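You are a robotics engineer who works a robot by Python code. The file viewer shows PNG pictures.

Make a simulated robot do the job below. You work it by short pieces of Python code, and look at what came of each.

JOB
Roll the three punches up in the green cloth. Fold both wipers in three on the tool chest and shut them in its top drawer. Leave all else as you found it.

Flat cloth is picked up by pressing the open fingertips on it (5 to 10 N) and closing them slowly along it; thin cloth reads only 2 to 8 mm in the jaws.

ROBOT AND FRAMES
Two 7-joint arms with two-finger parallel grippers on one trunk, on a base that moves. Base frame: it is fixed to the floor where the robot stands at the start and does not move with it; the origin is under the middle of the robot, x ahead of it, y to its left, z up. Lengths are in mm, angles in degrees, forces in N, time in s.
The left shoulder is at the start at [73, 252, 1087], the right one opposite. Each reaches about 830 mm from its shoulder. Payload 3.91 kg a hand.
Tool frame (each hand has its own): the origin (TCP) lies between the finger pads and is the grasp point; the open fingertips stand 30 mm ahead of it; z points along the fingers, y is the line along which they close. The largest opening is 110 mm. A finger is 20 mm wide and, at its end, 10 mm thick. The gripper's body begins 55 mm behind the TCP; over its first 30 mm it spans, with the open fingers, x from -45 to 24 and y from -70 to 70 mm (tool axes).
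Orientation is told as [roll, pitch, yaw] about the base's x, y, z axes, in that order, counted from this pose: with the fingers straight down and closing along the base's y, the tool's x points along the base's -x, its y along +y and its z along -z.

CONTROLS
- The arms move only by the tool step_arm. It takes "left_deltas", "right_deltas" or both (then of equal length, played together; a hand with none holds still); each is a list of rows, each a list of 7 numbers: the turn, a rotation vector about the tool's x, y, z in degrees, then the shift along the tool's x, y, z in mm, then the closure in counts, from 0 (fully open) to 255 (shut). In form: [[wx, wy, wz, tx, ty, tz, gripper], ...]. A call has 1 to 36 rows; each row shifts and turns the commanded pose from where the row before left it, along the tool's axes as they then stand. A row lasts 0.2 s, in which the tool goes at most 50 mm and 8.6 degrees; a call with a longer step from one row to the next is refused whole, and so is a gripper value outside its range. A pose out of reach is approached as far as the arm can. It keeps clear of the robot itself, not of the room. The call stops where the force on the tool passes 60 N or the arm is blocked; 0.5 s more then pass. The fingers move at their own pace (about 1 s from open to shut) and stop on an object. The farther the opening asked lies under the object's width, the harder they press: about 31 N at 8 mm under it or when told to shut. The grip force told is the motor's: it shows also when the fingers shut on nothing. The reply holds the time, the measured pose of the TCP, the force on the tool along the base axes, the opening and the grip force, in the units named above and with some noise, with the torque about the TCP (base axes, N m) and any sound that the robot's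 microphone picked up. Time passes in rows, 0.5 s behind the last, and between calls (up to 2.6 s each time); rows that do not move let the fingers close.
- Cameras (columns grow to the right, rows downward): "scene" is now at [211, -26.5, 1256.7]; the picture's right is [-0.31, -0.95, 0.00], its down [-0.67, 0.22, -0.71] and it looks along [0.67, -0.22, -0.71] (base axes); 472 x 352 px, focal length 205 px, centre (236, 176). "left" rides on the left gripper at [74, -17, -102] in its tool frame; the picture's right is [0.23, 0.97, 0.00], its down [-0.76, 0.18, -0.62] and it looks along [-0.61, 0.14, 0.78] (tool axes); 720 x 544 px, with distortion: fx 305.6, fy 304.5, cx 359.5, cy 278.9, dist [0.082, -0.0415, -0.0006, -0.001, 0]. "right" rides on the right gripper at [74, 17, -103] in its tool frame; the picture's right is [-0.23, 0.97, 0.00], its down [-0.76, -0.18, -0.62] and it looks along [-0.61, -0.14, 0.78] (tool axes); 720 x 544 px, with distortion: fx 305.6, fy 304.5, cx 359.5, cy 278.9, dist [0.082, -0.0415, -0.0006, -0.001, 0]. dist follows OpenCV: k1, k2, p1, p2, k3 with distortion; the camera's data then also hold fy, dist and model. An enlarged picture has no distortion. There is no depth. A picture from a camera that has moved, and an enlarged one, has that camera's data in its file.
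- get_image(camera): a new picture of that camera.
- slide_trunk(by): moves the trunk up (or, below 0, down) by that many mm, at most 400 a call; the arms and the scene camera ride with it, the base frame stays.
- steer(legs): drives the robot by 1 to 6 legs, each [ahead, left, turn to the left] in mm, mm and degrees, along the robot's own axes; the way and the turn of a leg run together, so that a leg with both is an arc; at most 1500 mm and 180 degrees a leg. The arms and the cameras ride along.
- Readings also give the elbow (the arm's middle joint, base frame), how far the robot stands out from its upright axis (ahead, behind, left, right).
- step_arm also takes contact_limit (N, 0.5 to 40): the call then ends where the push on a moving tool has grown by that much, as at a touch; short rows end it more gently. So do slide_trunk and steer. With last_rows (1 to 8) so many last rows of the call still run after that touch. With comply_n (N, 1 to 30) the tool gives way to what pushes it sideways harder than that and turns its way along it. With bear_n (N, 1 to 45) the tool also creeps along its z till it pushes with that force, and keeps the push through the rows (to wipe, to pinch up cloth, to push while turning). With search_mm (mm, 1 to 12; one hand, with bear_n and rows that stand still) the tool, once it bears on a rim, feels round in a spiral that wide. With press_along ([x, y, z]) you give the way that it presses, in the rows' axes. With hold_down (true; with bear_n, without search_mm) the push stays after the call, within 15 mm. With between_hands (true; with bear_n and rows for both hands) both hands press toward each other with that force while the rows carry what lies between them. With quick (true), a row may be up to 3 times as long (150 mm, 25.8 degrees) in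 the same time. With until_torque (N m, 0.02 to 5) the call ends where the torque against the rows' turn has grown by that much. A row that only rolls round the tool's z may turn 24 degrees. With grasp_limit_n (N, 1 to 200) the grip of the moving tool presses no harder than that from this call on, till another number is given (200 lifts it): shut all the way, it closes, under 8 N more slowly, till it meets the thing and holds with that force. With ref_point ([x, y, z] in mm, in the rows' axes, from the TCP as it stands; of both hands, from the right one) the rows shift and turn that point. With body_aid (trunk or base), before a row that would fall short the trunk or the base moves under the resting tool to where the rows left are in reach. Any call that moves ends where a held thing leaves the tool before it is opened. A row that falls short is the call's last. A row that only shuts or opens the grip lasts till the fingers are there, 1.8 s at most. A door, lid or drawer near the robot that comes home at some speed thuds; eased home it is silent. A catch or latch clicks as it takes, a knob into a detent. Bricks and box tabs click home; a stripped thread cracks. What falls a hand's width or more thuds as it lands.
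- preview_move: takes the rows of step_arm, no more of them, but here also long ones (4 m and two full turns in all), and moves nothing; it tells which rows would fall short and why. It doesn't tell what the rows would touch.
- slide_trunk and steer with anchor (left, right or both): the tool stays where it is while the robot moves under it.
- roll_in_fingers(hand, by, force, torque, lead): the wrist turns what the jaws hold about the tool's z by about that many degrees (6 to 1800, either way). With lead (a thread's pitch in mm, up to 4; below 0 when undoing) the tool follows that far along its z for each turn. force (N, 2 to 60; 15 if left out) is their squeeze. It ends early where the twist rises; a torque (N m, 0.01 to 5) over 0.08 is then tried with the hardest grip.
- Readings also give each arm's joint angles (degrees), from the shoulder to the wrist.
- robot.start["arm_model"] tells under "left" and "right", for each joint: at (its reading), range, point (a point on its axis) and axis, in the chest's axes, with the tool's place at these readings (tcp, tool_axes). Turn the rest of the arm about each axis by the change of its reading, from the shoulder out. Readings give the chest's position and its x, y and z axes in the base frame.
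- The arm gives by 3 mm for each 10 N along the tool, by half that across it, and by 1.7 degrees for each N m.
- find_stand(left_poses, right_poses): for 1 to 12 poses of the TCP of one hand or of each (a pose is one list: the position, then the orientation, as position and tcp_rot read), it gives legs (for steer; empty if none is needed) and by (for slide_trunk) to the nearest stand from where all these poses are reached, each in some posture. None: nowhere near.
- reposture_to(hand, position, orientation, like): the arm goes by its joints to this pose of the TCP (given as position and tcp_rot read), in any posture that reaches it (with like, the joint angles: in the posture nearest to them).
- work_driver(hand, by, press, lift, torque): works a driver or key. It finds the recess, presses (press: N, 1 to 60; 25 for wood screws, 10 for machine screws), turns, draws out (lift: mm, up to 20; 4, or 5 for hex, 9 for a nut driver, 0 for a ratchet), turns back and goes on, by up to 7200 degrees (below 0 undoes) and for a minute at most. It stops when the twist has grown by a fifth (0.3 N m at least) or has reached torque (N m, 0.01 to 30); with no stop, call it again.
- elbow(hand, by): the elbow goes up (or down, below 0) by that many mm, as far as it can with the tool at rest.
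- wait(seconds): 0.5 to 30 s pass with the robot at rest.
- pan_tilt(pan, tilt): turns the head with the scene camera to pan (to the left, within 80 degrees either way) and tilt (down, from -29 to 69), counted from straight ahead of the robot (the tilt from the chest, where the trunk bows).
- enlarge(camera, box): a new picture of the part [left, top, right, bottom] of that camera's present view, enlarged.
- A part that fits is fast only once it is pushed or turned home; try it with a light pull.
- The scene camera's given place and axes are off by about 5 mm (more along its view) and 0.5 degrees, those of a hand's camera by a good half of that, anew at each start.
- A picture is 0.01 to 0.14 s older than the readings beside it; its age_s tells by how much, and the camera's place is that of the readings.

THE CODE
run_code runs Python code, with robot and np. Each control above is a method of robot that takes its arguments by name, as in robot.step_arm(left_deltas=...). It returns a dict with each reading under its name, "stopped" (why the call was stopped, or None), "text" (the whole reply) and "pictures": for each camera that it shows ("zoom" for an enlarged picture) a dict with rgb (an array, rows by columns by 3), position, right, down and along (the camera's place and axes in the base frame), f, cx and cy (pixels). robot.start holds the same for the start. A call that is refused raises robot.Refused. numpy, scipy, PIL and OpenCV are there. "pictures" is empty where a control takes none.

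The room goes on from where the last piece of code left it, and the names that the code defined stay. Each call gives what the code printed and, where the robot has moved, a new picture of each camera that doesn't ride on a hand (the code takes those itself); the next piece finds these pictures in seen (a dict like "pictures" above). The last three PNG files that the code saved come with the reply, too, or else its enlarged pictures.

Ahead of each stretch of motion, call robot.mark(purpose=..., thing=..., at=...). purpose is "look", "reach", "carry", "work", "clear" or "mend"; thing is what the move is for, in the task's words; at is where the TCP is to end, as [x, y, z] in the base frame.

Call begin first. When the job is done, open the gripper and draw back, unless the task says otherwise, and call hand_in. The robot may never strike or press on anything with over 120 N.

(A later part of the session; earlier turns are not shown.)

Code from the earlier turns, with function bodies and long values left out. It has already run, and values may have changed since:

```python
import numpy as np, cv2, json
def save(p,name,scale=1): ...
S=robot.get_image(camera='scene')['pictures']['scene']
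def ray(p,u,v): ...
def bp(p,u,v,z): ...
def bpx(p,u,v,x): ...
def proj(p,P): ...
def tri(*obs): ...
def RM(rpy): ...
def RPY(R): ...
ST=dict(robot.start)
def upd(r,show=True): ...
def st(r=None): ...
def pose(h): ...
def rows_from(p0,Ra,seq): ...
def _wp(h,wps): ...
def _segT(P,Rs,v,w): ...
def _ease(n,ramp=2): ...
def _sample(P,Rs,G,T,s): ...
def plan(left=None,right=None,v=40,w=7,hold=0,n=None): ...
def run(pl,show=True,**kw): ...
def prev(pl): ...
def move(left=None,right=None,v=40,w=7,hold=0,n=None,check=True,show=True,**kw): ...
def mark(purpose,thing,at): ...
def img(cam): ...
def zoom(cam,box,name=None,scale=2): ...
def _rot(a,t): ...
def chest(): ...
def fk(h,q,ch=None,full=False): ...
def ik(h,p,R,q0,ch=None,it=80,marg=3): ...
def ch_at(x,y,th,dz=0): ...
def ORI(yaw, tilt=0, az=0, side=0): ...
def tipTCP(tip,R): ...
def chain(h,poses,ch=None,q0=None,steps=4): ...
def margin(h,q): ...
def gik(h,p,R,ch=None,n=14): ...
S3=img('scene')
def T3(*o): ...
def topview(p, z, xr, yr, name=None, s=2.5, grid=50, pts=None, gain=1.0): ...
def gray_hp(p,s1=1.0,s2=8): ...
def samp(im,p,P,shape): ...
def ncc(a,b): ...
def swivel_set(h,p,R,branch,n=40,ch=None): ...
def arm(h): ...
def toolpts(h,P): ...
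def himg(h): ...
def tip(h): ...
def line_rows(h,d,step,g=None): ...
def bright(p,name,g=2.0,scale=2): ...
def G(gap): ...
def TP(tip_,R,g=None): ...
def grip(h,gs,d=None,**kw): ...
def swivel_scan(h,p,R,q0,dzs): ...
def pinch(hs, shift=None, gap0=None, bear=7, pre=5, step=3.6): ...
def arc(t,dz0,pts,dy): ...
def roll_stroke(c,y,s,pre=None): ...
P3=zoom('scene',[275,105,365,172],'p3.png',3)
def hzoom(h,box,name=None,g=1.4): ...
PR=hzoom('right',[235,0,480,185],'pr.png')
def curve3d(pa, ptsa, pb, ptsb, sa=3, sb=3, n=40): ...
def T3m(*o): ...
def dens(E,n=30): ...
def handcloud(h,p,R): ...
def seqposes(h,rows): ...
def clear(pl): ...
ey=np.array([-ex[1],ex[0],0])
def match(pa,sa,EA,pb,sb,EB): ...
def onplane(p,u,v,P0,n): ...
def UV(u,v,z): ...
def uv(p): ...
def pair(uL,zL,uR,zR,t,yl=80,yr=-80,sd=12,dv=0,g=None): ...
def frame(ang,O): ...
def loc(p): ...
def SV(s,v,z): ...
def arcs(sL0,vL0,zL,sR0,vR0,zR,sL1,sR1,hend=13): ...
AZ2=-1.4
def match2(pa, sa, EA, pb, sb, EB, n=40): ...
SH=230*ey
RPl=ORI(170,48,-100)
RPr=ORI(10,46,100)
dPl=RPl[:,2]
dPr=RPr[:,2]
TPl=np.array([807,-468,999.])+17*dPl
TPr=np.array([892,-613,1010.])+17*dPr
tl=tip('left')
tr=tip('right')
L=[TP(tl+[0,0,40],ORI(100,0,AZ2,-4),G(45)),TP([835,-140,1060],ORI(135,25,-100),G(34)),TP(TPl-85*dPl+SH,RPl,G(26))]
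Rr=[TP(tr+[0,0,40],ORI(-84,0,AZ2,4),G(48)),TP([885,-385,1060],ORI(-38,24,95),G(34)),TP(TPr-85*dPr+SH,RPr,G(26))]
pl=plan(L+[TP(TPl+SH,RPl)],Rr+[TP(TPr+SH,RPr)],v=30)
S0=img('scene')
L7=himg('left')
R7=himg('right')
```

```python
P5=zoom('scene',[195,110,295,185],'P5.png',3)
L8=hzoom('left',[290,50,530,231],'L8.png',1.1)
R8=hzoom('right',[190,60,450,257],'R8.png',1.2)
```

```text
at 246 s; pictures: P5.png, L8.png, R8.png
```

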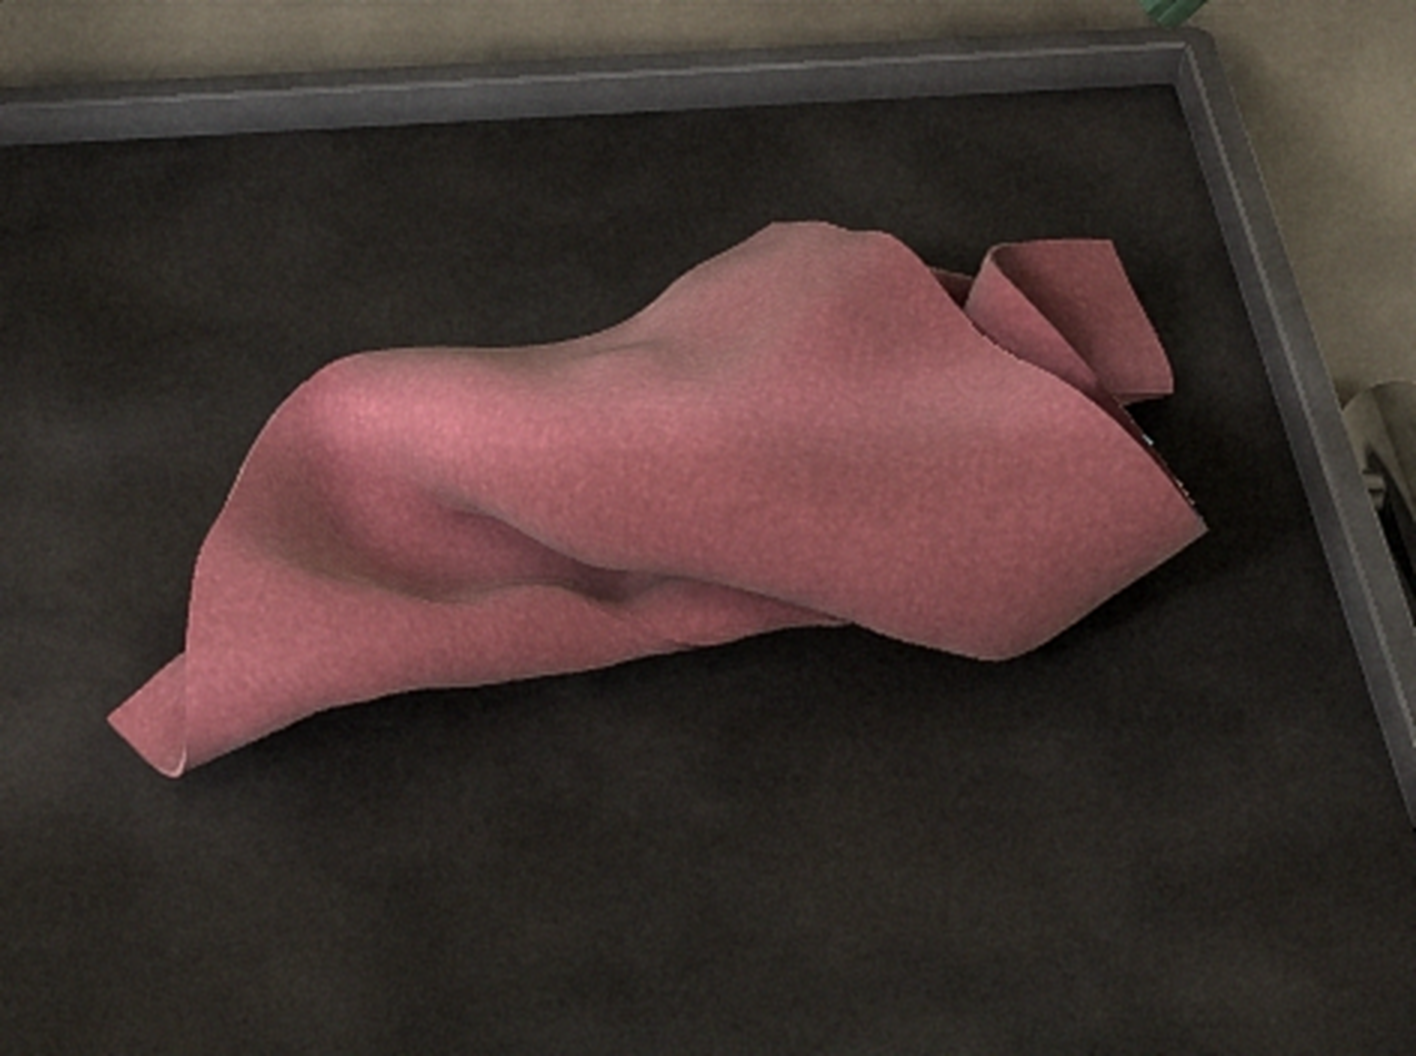

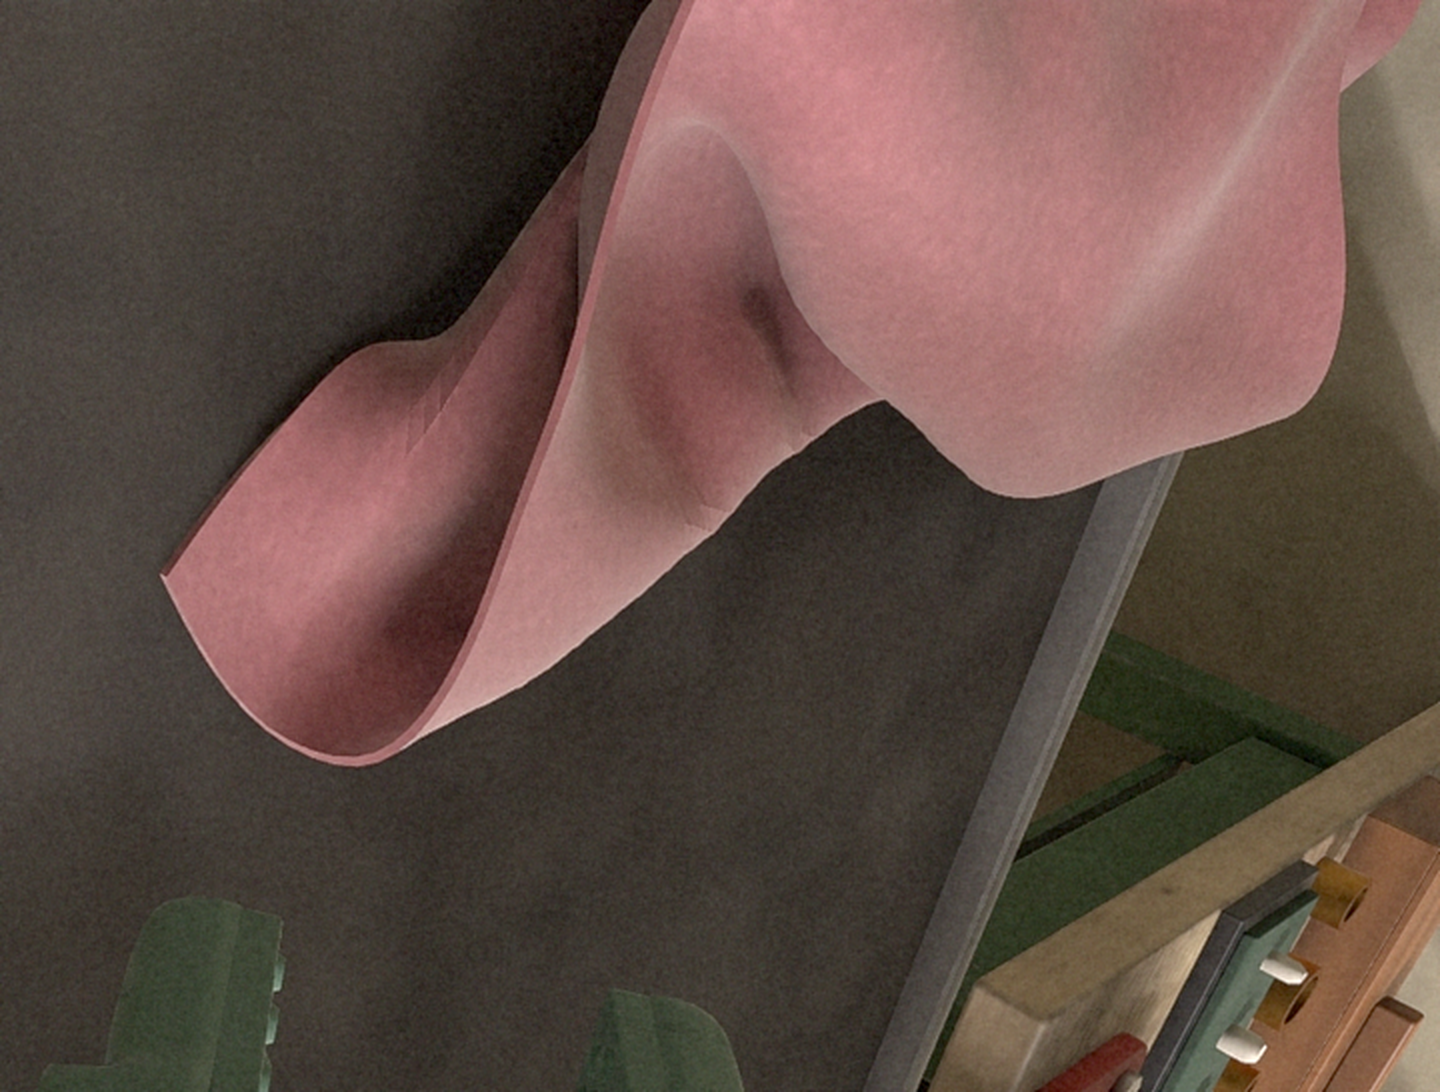

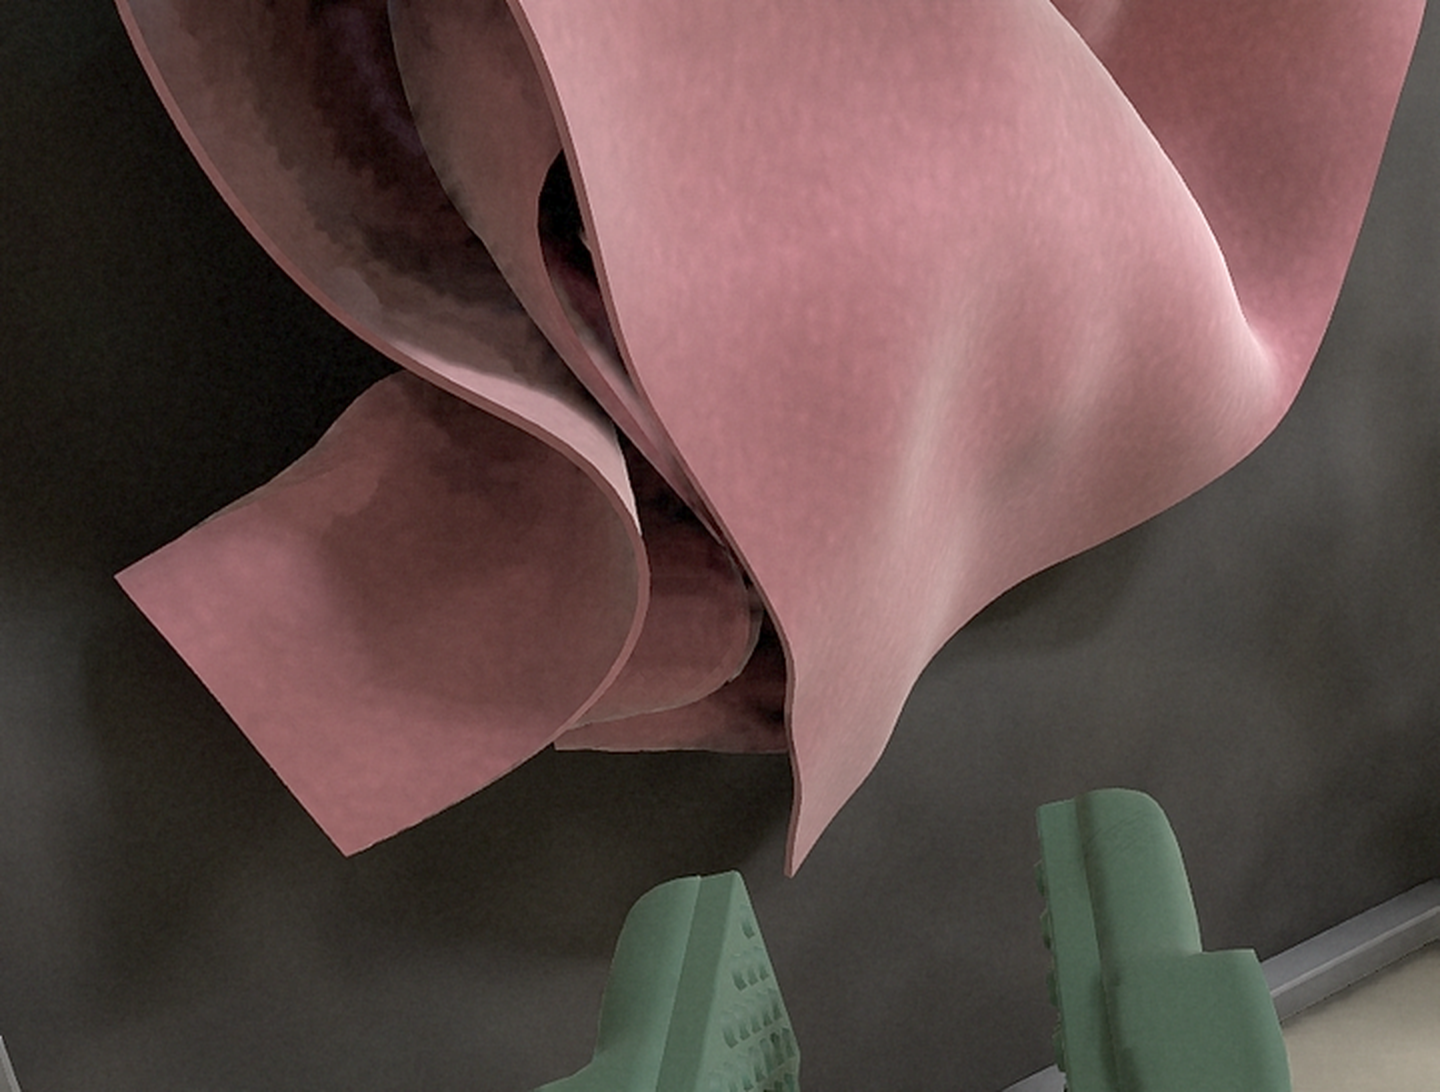

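```python
print('Q',T3m((R8,2,791,877),(P5,3,772,224)),T3m((R8,2,791,877),(PR,2,411,856)),T3m((R8,2,791,877),(P3,3,686,257)))
print('T',T3m((R8,2,347,856),(P5,3,1111,240)),T3m((R8,2,347,856),(PR,2,97,612)))
print('QT edge');match(R8,2,[(797,790),(790,720),(790,655),(755,585),(700,490),(640,395),(600,260)],P5,3,[(772,224),(820,222),(850,229),(890,233),(925,262),(975,325),(1020,362),(1070,385),(1130,435),(1206,530)])
print('vs PR');match(R8,2,[(797,790),(790,720),(790,655),(755,585),(700,490),(640,395),(600,260)],PR,2,[(411,856),(385,815),(370,775),(350,748),(338,700),(330,620),(315,540),(295,460),(250,280),(205,110)])
print('QP edge');match(R8,2,[(875,765),(925,665),(1020,580),(1150,520)],P5,3,[(772,224),(740,245),(690,272),(650,303),(610,328),(560,345),(470,348),(380,350)])
print('P',T3m((L8,2,163,575),(P5,3,108,718)))
print('PQ edge');match(L8,2,[(235,700),(300,752),(360,762),(420,725),(470,630),(520,500),(570,370),(605,240)],P5,3,[(108,718),(140,750),(165,772),(180,774),(186,750),(186,690),(187,630),(197,560),(225,505),(260,435),(310,378),(350,353)])
for h in('left','right'):
    p,R=pose(h);g=ST[h+'_finger_gap']
    print(h,[(proj(S0,p+R@np.array([0,sy*(g/2+5),30]))*2).round() for sy in(1,-1)])
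Sz=zoom('scene',[150,90,310,209],'Sz.png',3)
```

```text
Q (array([ 927.3, -605.1,  979.2]), [0.4, 0.4]) (array([ 930.7, -598. ,  969. ]), [0.8, 0.8]) (array([ 927.9, -604.9,  979.5]), [1.1, 1.1])
T (array([ 899.5, -674.5,  990.8]), [0.0, 0.0]) (array([ 903.4, -668.9,  978.6]), [0.0, 0.0])
QT edge
(797, 790) [829. 224.] (array([ 909.8, -613.7,  993.3]), [0.0, 0.0])
(790, 720) [866. 231.] (array([ 898.5, -619.2, 1000.4]), [0.0, 0.0])
(790, 655) [892. 235.] (array([ 889.5, -622.6, 1006.3]), [0.1, 0.1])
(755, 585) [920. 258.] (array([ 880.8, -626.8, 1007. ]), [0.1, 0.1])
(700, 490) [952. 296.] (array([ 870.2, -631.3, 1005.7]), [0.0, 0.0])
(640, 395) [982. 331.] (array([ 860.3, -635.9, 1004.2]), [0.1, 0.1])
(600, 260) [1018.  361.] (array([ 847.8, -640.2, 1007.1]), [0.0, 0.0])
vs PR
(797, 790) [389. 822.] (array([ 914.3, -604.4,  981.9]), [0.1, 0.1])
(790, 720) [373. 783.] (array([ 902.5, -609.5,  988.8]), [0.1, 0.1])
(790, 655) [352. 751.] (array([ 892.3, -614.6,  996.7]), [0.0, 0.0])
(755, 585) [338. 700.] (array([ 882.8, -619.6,  998. ]), [0.0, 0.0])
(700, 490) [331. 631.] (array([ 871.6, -624.4,  996.6]), [0.0, 0.0])
(640, 395) [319. 561.] (array([ 861.1, -629.7,  995.6]), [0.0, 0.0])
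(600, 260) [302. 489.] (array([ 848. , -634.9,  999.9]), [0.1, 0.1])
QP edge
(875, 765) [710. 261.] (array([ 915.3, -588.8,  981. ]), [0.0, 0.0])
(925, 665) [651. 302.] (array([ 905.2, -574.5,  979.1]), [0.5, 0.5])
(1020, 580) [548. 345.] (array([ 898.2, -550.4,  976.2]), [0.0, 0.0])
(1150, 520) [437. 349.] (array([ 894. , -525.9,  982. ]), [0.0, 0.0])
P (array([ 816.1, -452.3,  965.1]), [2.9, 2.9])
PQ edge
(235, 700) [185. 753.] (array([ 800.5, -465.3,  967.3]), [0.0, 0.0])
(300, 752) [186. 730.] (array([ 797.9, -466.5,  977.4]), [0.1, 0.1])
(360, 762) [186. 690.] (array([ 800.3, -467.6,  986.2]), [0.0, 0.0])
(420, 725) [187. 638.] (array([ 807.5, -468.9,  993.3]), [0.1, 0.1])
(470, 630) [194. 581.] (array([ 819.1, -471.3,  996.6]), [0.1, 0.1])
(520, 500) [213. 529.] (array([ 832.1, -475.8,  997.2]), [0.1, 0.1])
(570, 370) [236. 484.] (array([ 843.9, -480.9,  997.1]), [0.1, 0.1])
(605, 240) [253. 449.] (array([ 854.8, -485. ,  995.7]), [0.1, 0.1])
left [array([374., 276.]), array([360., 291.])]
right [array([535., 211.]), array([548., 223.])]
at 246 s; pictures: Sz.png
```

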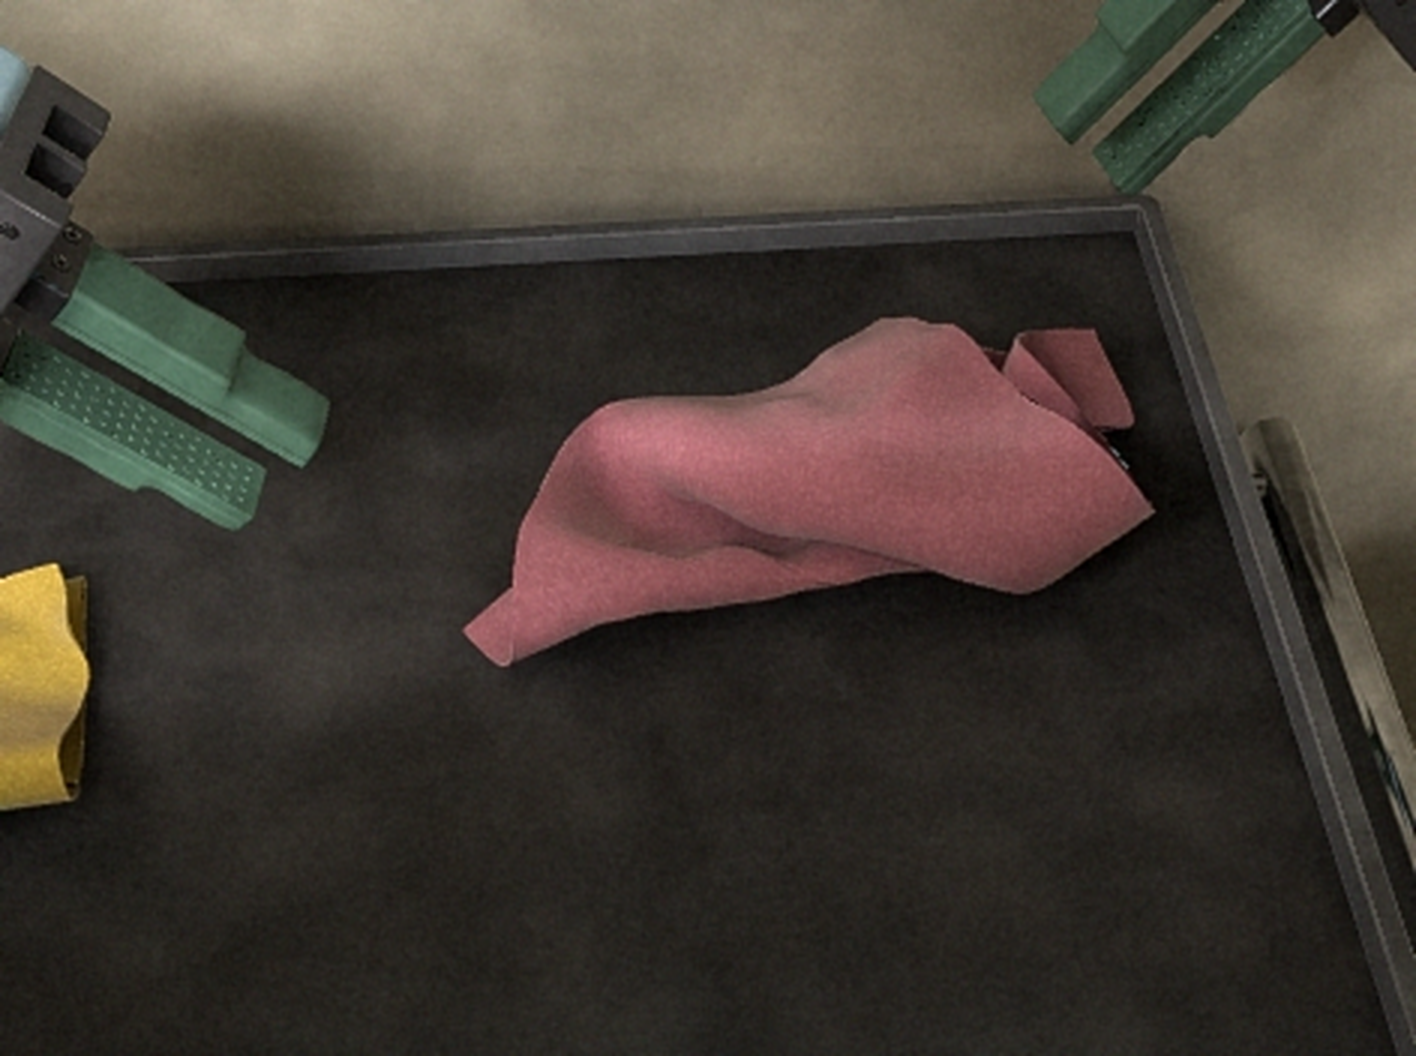

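```python
def tipcorners(h,P_,sc):
    p,R=pose(h);g=ST[h+'_finger_gap']
    for sy in(1,-1):
        print(h,sy,[((p+R@np.array([sx*9.5,sy*g/2,30])).round(),(proj(P_,p+R@np.array([sx*9.5,sy*g/2,30]))*sc).round()) for sx in(1,-1)])
tipcorners('left',Sz,3);tipcorners('right',Sz,3)
print(Sz['f'],P5['f'])
```

```text
left 1 [(array([ 823., -423., 1054.]), array([325., 413.])), (array([ 804., -420., 1054.]), array([313., 460.]))]
left -1 [(array([ 825., -407., 1035.]), array([280., 459.])), (array([ 807., -403., 1035.]), array([267., 506.]))]
right 1 [(array([ 890., -650., 1066.]), array([1059.,  166.])), (array([ 909., -646., 1066.]), array([1035.,  131.]))]
right -1 [(array([ 893., -666., 1048.]), array([1101.,  203.])), (array([ 912., -663., 1048.]), array([1077.,  168.]))]
604.3 961.5
at 246 s; pictures: none, as the robot has not moved
```

```python
oR=np.array([22,-28]);oL=np.array([-20,14])
print('Q',T3m((R8,2,791,877),(P5,3,*(np.array([772,224])-oR))))
print('QT edge');match(R8,2,[(797,790),(790,720),(790,655),(755,585),(700,490),(640,395)],P5,3,np.array([(772,224),(820,222),(850,229),(890,233),(925,262),(975,325),(1020,362),(1070,385),(1130,435),(1206,530)])-oR)
print('QP edge');match(R8,2,[(875,765),(925,665),(1020,580)],P5,3,np.array([(772,224),(740,245),(690,272),(650,303),(610,328),(560,345),(470,348),(380,350)])-oR)
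print('loop',T3m((R8,2,640,640),(P5,3,*(np.array([995,247])-oR))),'T',T3m((R8,2,347,856),(P5,3,*(np.array([1111,240])-oR))))
print('P',T3m((L8,2,163,575),(P5,3,*(np.array([108,718])-oL))))
print('PQ edge');match(L8,2,[(235,700),(300,752),(360,762),(420,725),(470,630),(520,500),(570,370)],P5,3,np.array([(108,718),(140,750),(165,772),(180,774),(186,750),(186,690),(187,630),(197,560),(225,505),(260,435),(310,378),(350,353)])-oL)
```

```text
Q (array([ 929.5, -600.2,  971.3]), [1.0, 1.0])
QT edge
(797, 790) [787. 250.] (array([ 913.7, -605.7,  983.5]), [0.0, 0.0])
(790, 720) [826. 257.] (array([ 901.6, -611.7,  991.4]), [0.0, 0.0])
(790, 655) [857. 260.] (array([ 891.7, -616.2,  998.5]), [0.0, 0.0])
(755, 585) [891. 280.] (array([ 882.3, -621.5, 1000.4]), [0.0, 0.0])
(700, 490) [925. 317.] (array([ 871.2, -626.5,  999.4]), [0.0, 0.0])
(640, 395) [956. 355.] (array([ 860.9, -631.2,  997.6]), [0.0, 0.0])
QP edge
(875, 765) [523. 374.] (array([ 932.8, -548.4,  936.3]), [0.0, 0.0])
(925, 665) [555. 367.] (array([ 912.1, -553.5,  956.7]), [0.0, 0.0])
(1020, 580) [499. 374.] (array([ 901.1, -539.8,  966.4]), [0.0, 0.0])
loop (array([ 884. , -638.9,  999.4]), [1.0, 1.0]) T (array([ 901.8, -671. ,  981.9]), [0.7, 0.7])
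P (array([ 817. , -454.7,  965.4]), [0.5, 0.5])
PQ edge
(235, 700) [190. 759.] (array([ 799.8, -466.3,  966.3]), [0.0, 0.0])
(300, 752) [204. 746.] (array([ 795.8, -469.5,  974.6]), [0.0, 0.0])
(360, 762) [206. 708.] (array([ 797.9, -471. ,  983.2]), [0.0, 0.0])
(420, 725) [206. 654.] (array([ 805.3, -472.3,  990.5]), [0.0, 0.0])
(470, 630) [210. 593.] (array([ 817.6, -474.1,  994.4]), [0.0, 0.0])
(520, 500) [223. 535.] (array([ 831.4, -477.5,  995.9]), [0.1, 0.1])
(570, 370) [245. 491.] (array([ 843.2, -482.7,  995.7]), [0.1, 0.1])
at 246 s; pictures: none, as the robot has not moved
```

```python
RPr=ORI(12,47,102);dPr=RPr[:,2]
TPl=np.array([807,-486,984.5]);TPr=np.array([905,-599,980.])
L=[TP(TPl-60*dPl,RPl,G(23)),TP(TPl-27*dPl,RPl,G(23))]
Rr=[TP(TPr-70*dPr,RPr,G(21)),TP(TPr-27*dPr,RPr,G(21))]
mark('reach','pink wiper',tipTCP(TPr,RPr))
move(L,Rr,v=20)
P6=zoom('scene',[185,105,295,187],'P6.png',3)
L9=hzoom('left',[260,110,500,291],'L9.png',1.1)
R9=hzoom('right',[230,100,470,281],'R9.png',1.2)
```

```text
t=247.2 stop=None
 L p=[814.4, -445.2, 1022.6] r=[48.1, -0.1, 170.3] F=[0.0, 0.5, 0.6] gap=22.1 gf=0.1
 R p=[913.9, -640.5, 1019.9] r=[46.9, 0.0, 12.0] F=[0.2, -0.2, -0.2] gap=21.3 gf=0.0
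at 247 s; pictures: scene, P6.png, L9.png, R9.png
```

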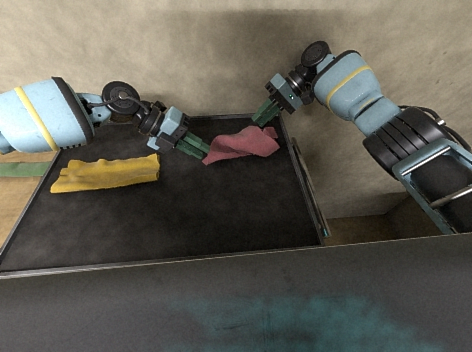

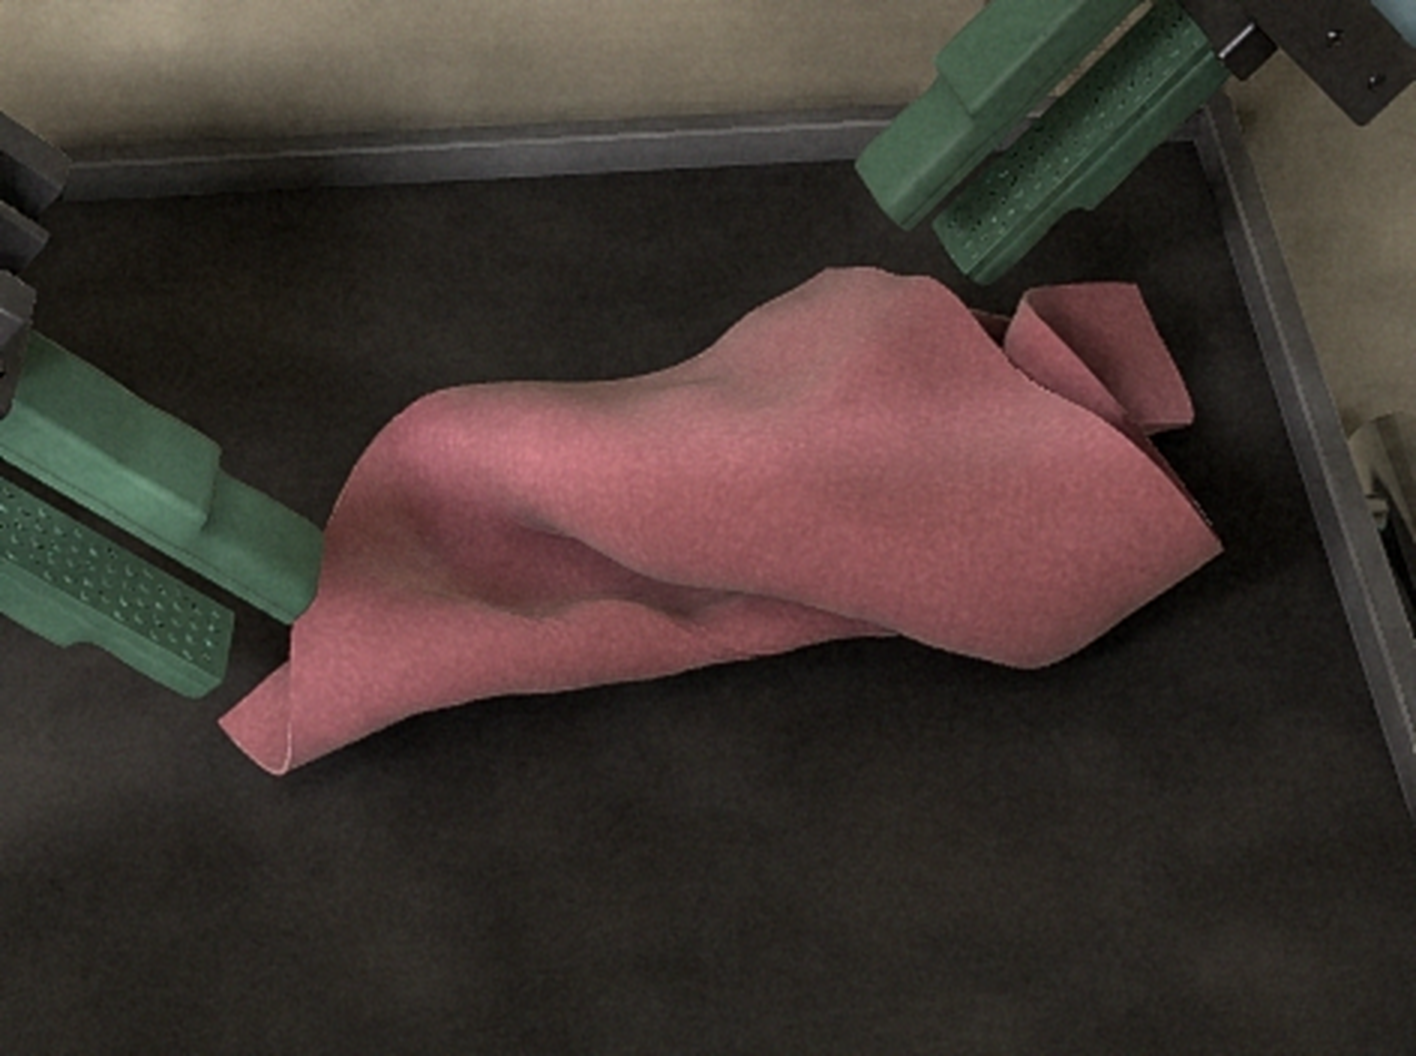

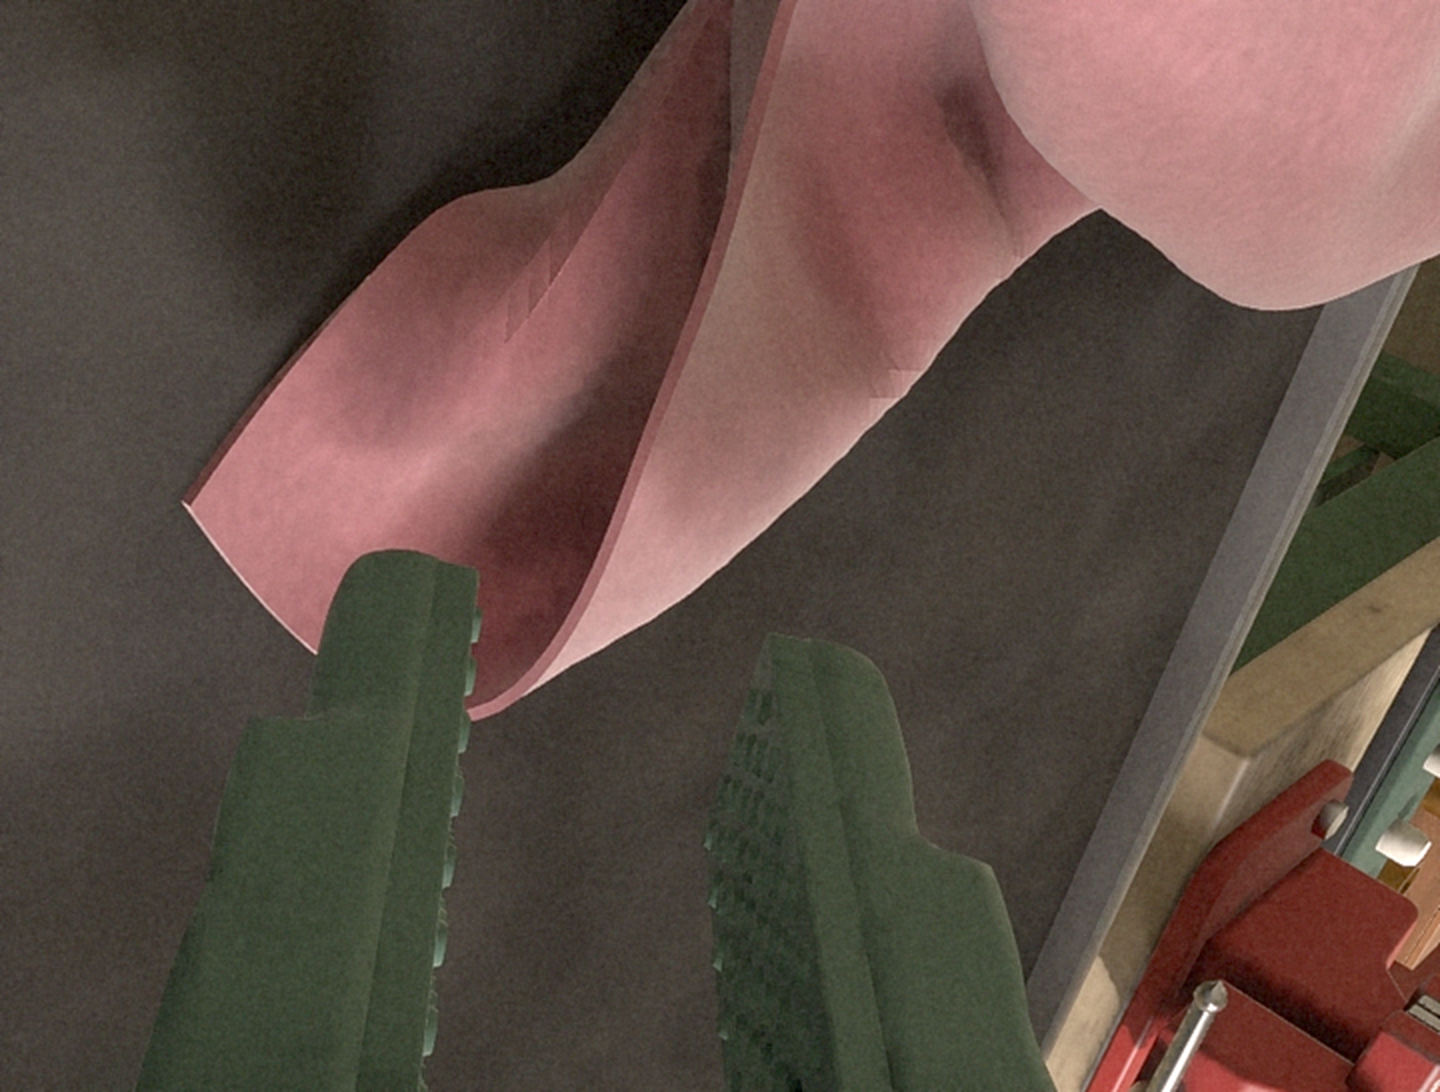

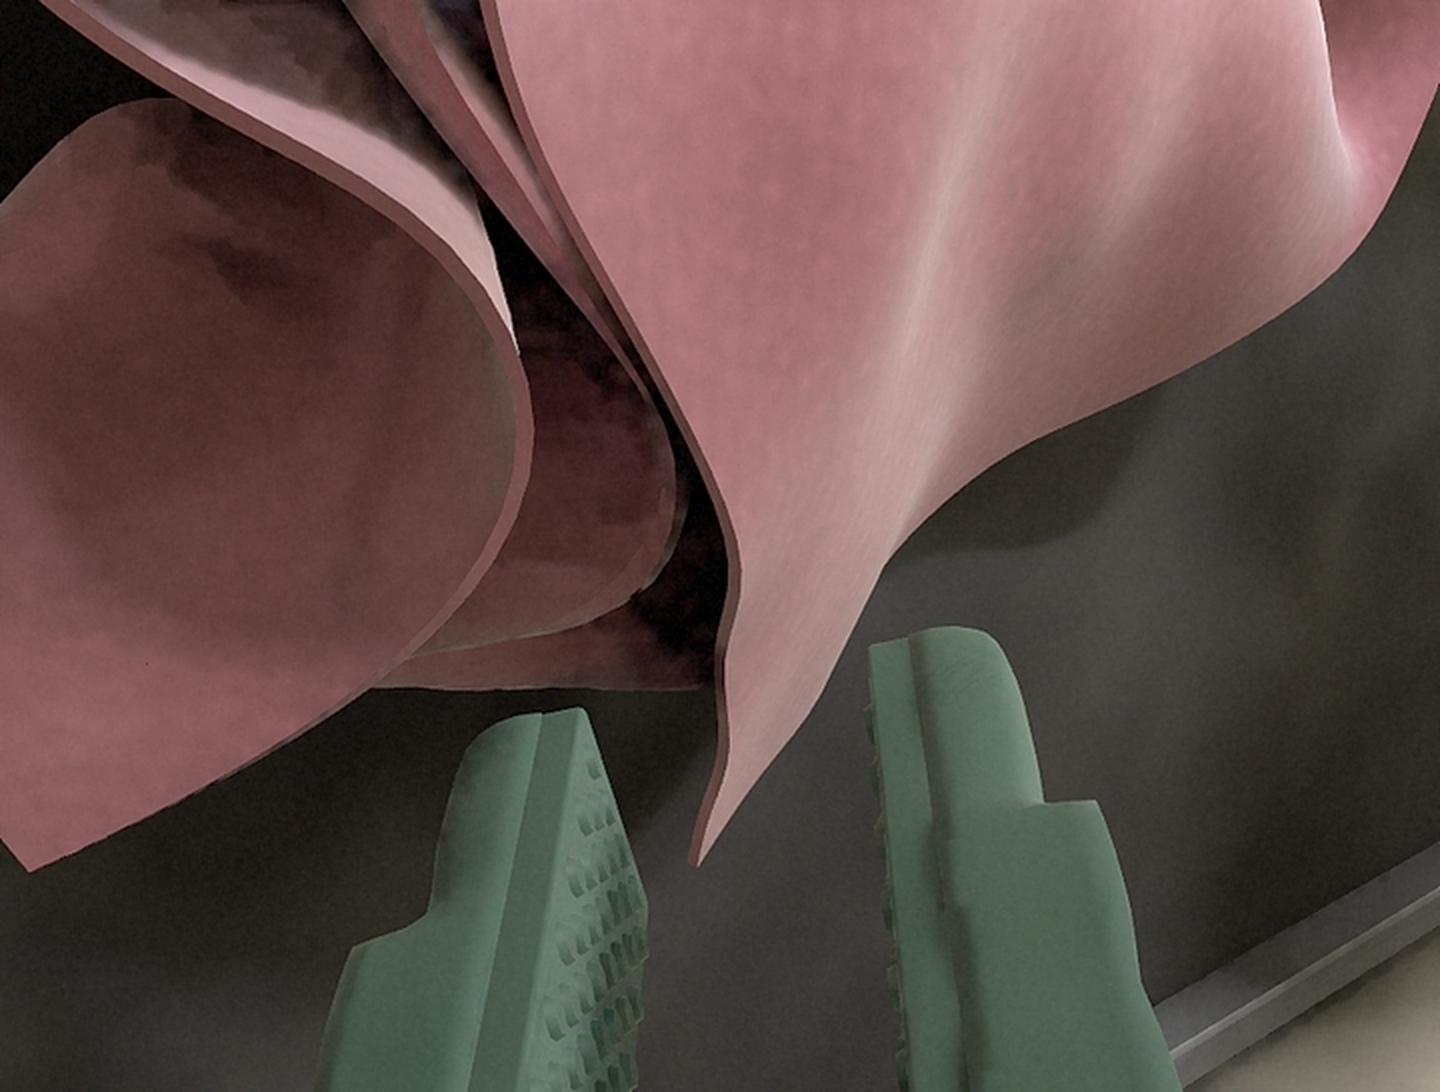

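```python
p,R=pose('right')
for a,b in[((791,877),(697,865)),((790,655),(735,550))]:
    X=T3m((R8,2,*a),(R9,2,*b));print(X,(R.T@(X[0]-p)).round(1))
X=T3m((R9,2,697,865),(P6,3,826-20,269+25));print(X,(R.T@(X[0]-p)).round(1))
p,R=pose('left')
X=T3m((L8,2,163,575),(L9,2,184,503));print(X,(R.T@(X[0]-p)).round(1))
for q in [[797.9,-471,983.2],[805.3,-472.3,990.5],[817.6,-474.1,994.4]]: print((R.T@(np.array(q)-p)).round(1),(proj(L9,np.array(q))*2).round())
p,R=pose('right')
for q in [[929.5,-600.2,971.3],[913.7,-605.7,983.5],[901.6,-611.7,991.4],[891.7,-616.2,998.5]]: print((R.T@(np.array(q)-p)).round(1),(proj(R9,np.array(q))*2).round())
```

```text
(array([ 932. , -596.8,  968.1]), [0.2, 0.2]) [-26.8 -11.2  63.8]
(array([ 893.5, -610.2,  991.4]), [0.3, 0.3]) [13.6  2.3 44.2]
(array([ 929.7, -600.2,  971. ]), [0.7, 0.7]) [-23.8 -11.   59.7]
(array([ 816.6, -456. ,  964.6]), [0.0, 0.0]) [  4.1 -36.3  46.4]
[-11.8 -10.5  47.3] [452. 721.]
[-4.3 -5.  42.5] [525. 688.]
[ 8.1 -2.3 39.6] [587. 581.]
[-23.6 -10.8  59.6] [694. 860.]
[-7.  -3.3 49.8] [727. 751.]
[ 6.   0.2 41.9] [730. 653.]
[16.7  3.8 35.3] [743. 559.]
at 247 s; pictures: none, as the robot has not moved
```

```python
TPl2=TPl-2*RPl[:,1]+2*RPl[:,0]+1*dPl;TPr2=TPr+4*dPr+0.5*RPr[:,1]
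mark('reach','pink wiper',tipTCP(TPr2,RPr))
move([TP(TPl2-18*dPl,RPl,G(23)),TP(TPl2,RPl,G(20))],[TP(TPr2-20*dPr,RPr,G(21)),TP(TPr2,RPr,G(17))],v=12)
run({'left_deltas':[[0,0,0,0.02,0,0,255.]],'right_deltas':[[0,0,0,0.02,0,0,255.]]})
P6=zoom('scene',[185,105,295,187],'P6.png',3)
L9=hzoom('left',[260,110,500,291],'L9.png',1.1)
R9=hzoom('right',[230,100,470,281],'R9.png',1.2)
```

```text
t=248.6 stop=None
 L p=[813.2, -463.6, 1002.4] r=[47.8, 0.2, 169.8] F=[-0.2, 0.7, 0.2] gap=19.0 gf=0.0
 R p=[908.6, -616.8, 997.4] r=[47.0, 0.0, 12.0] F=[0.2, -0.1, 0.2] gap=15.1 gf=0.0
t=249.3 stop=None
 L p=[813.1, -463.6, 1002.3] r=[47.8, 0.2, 169.8] F=[-0.1, 0.7, 0.2] gap=1.8 gf=30.5
 R p=[908.5, -616.5, 997.1] r=[47.0, 0.1, 12.0] F=[0.3, 0.0, -0.3] gap=1.8 gf=30.9
at 249 s; pictures: scene, P6.png, L9.png, R9.png
```

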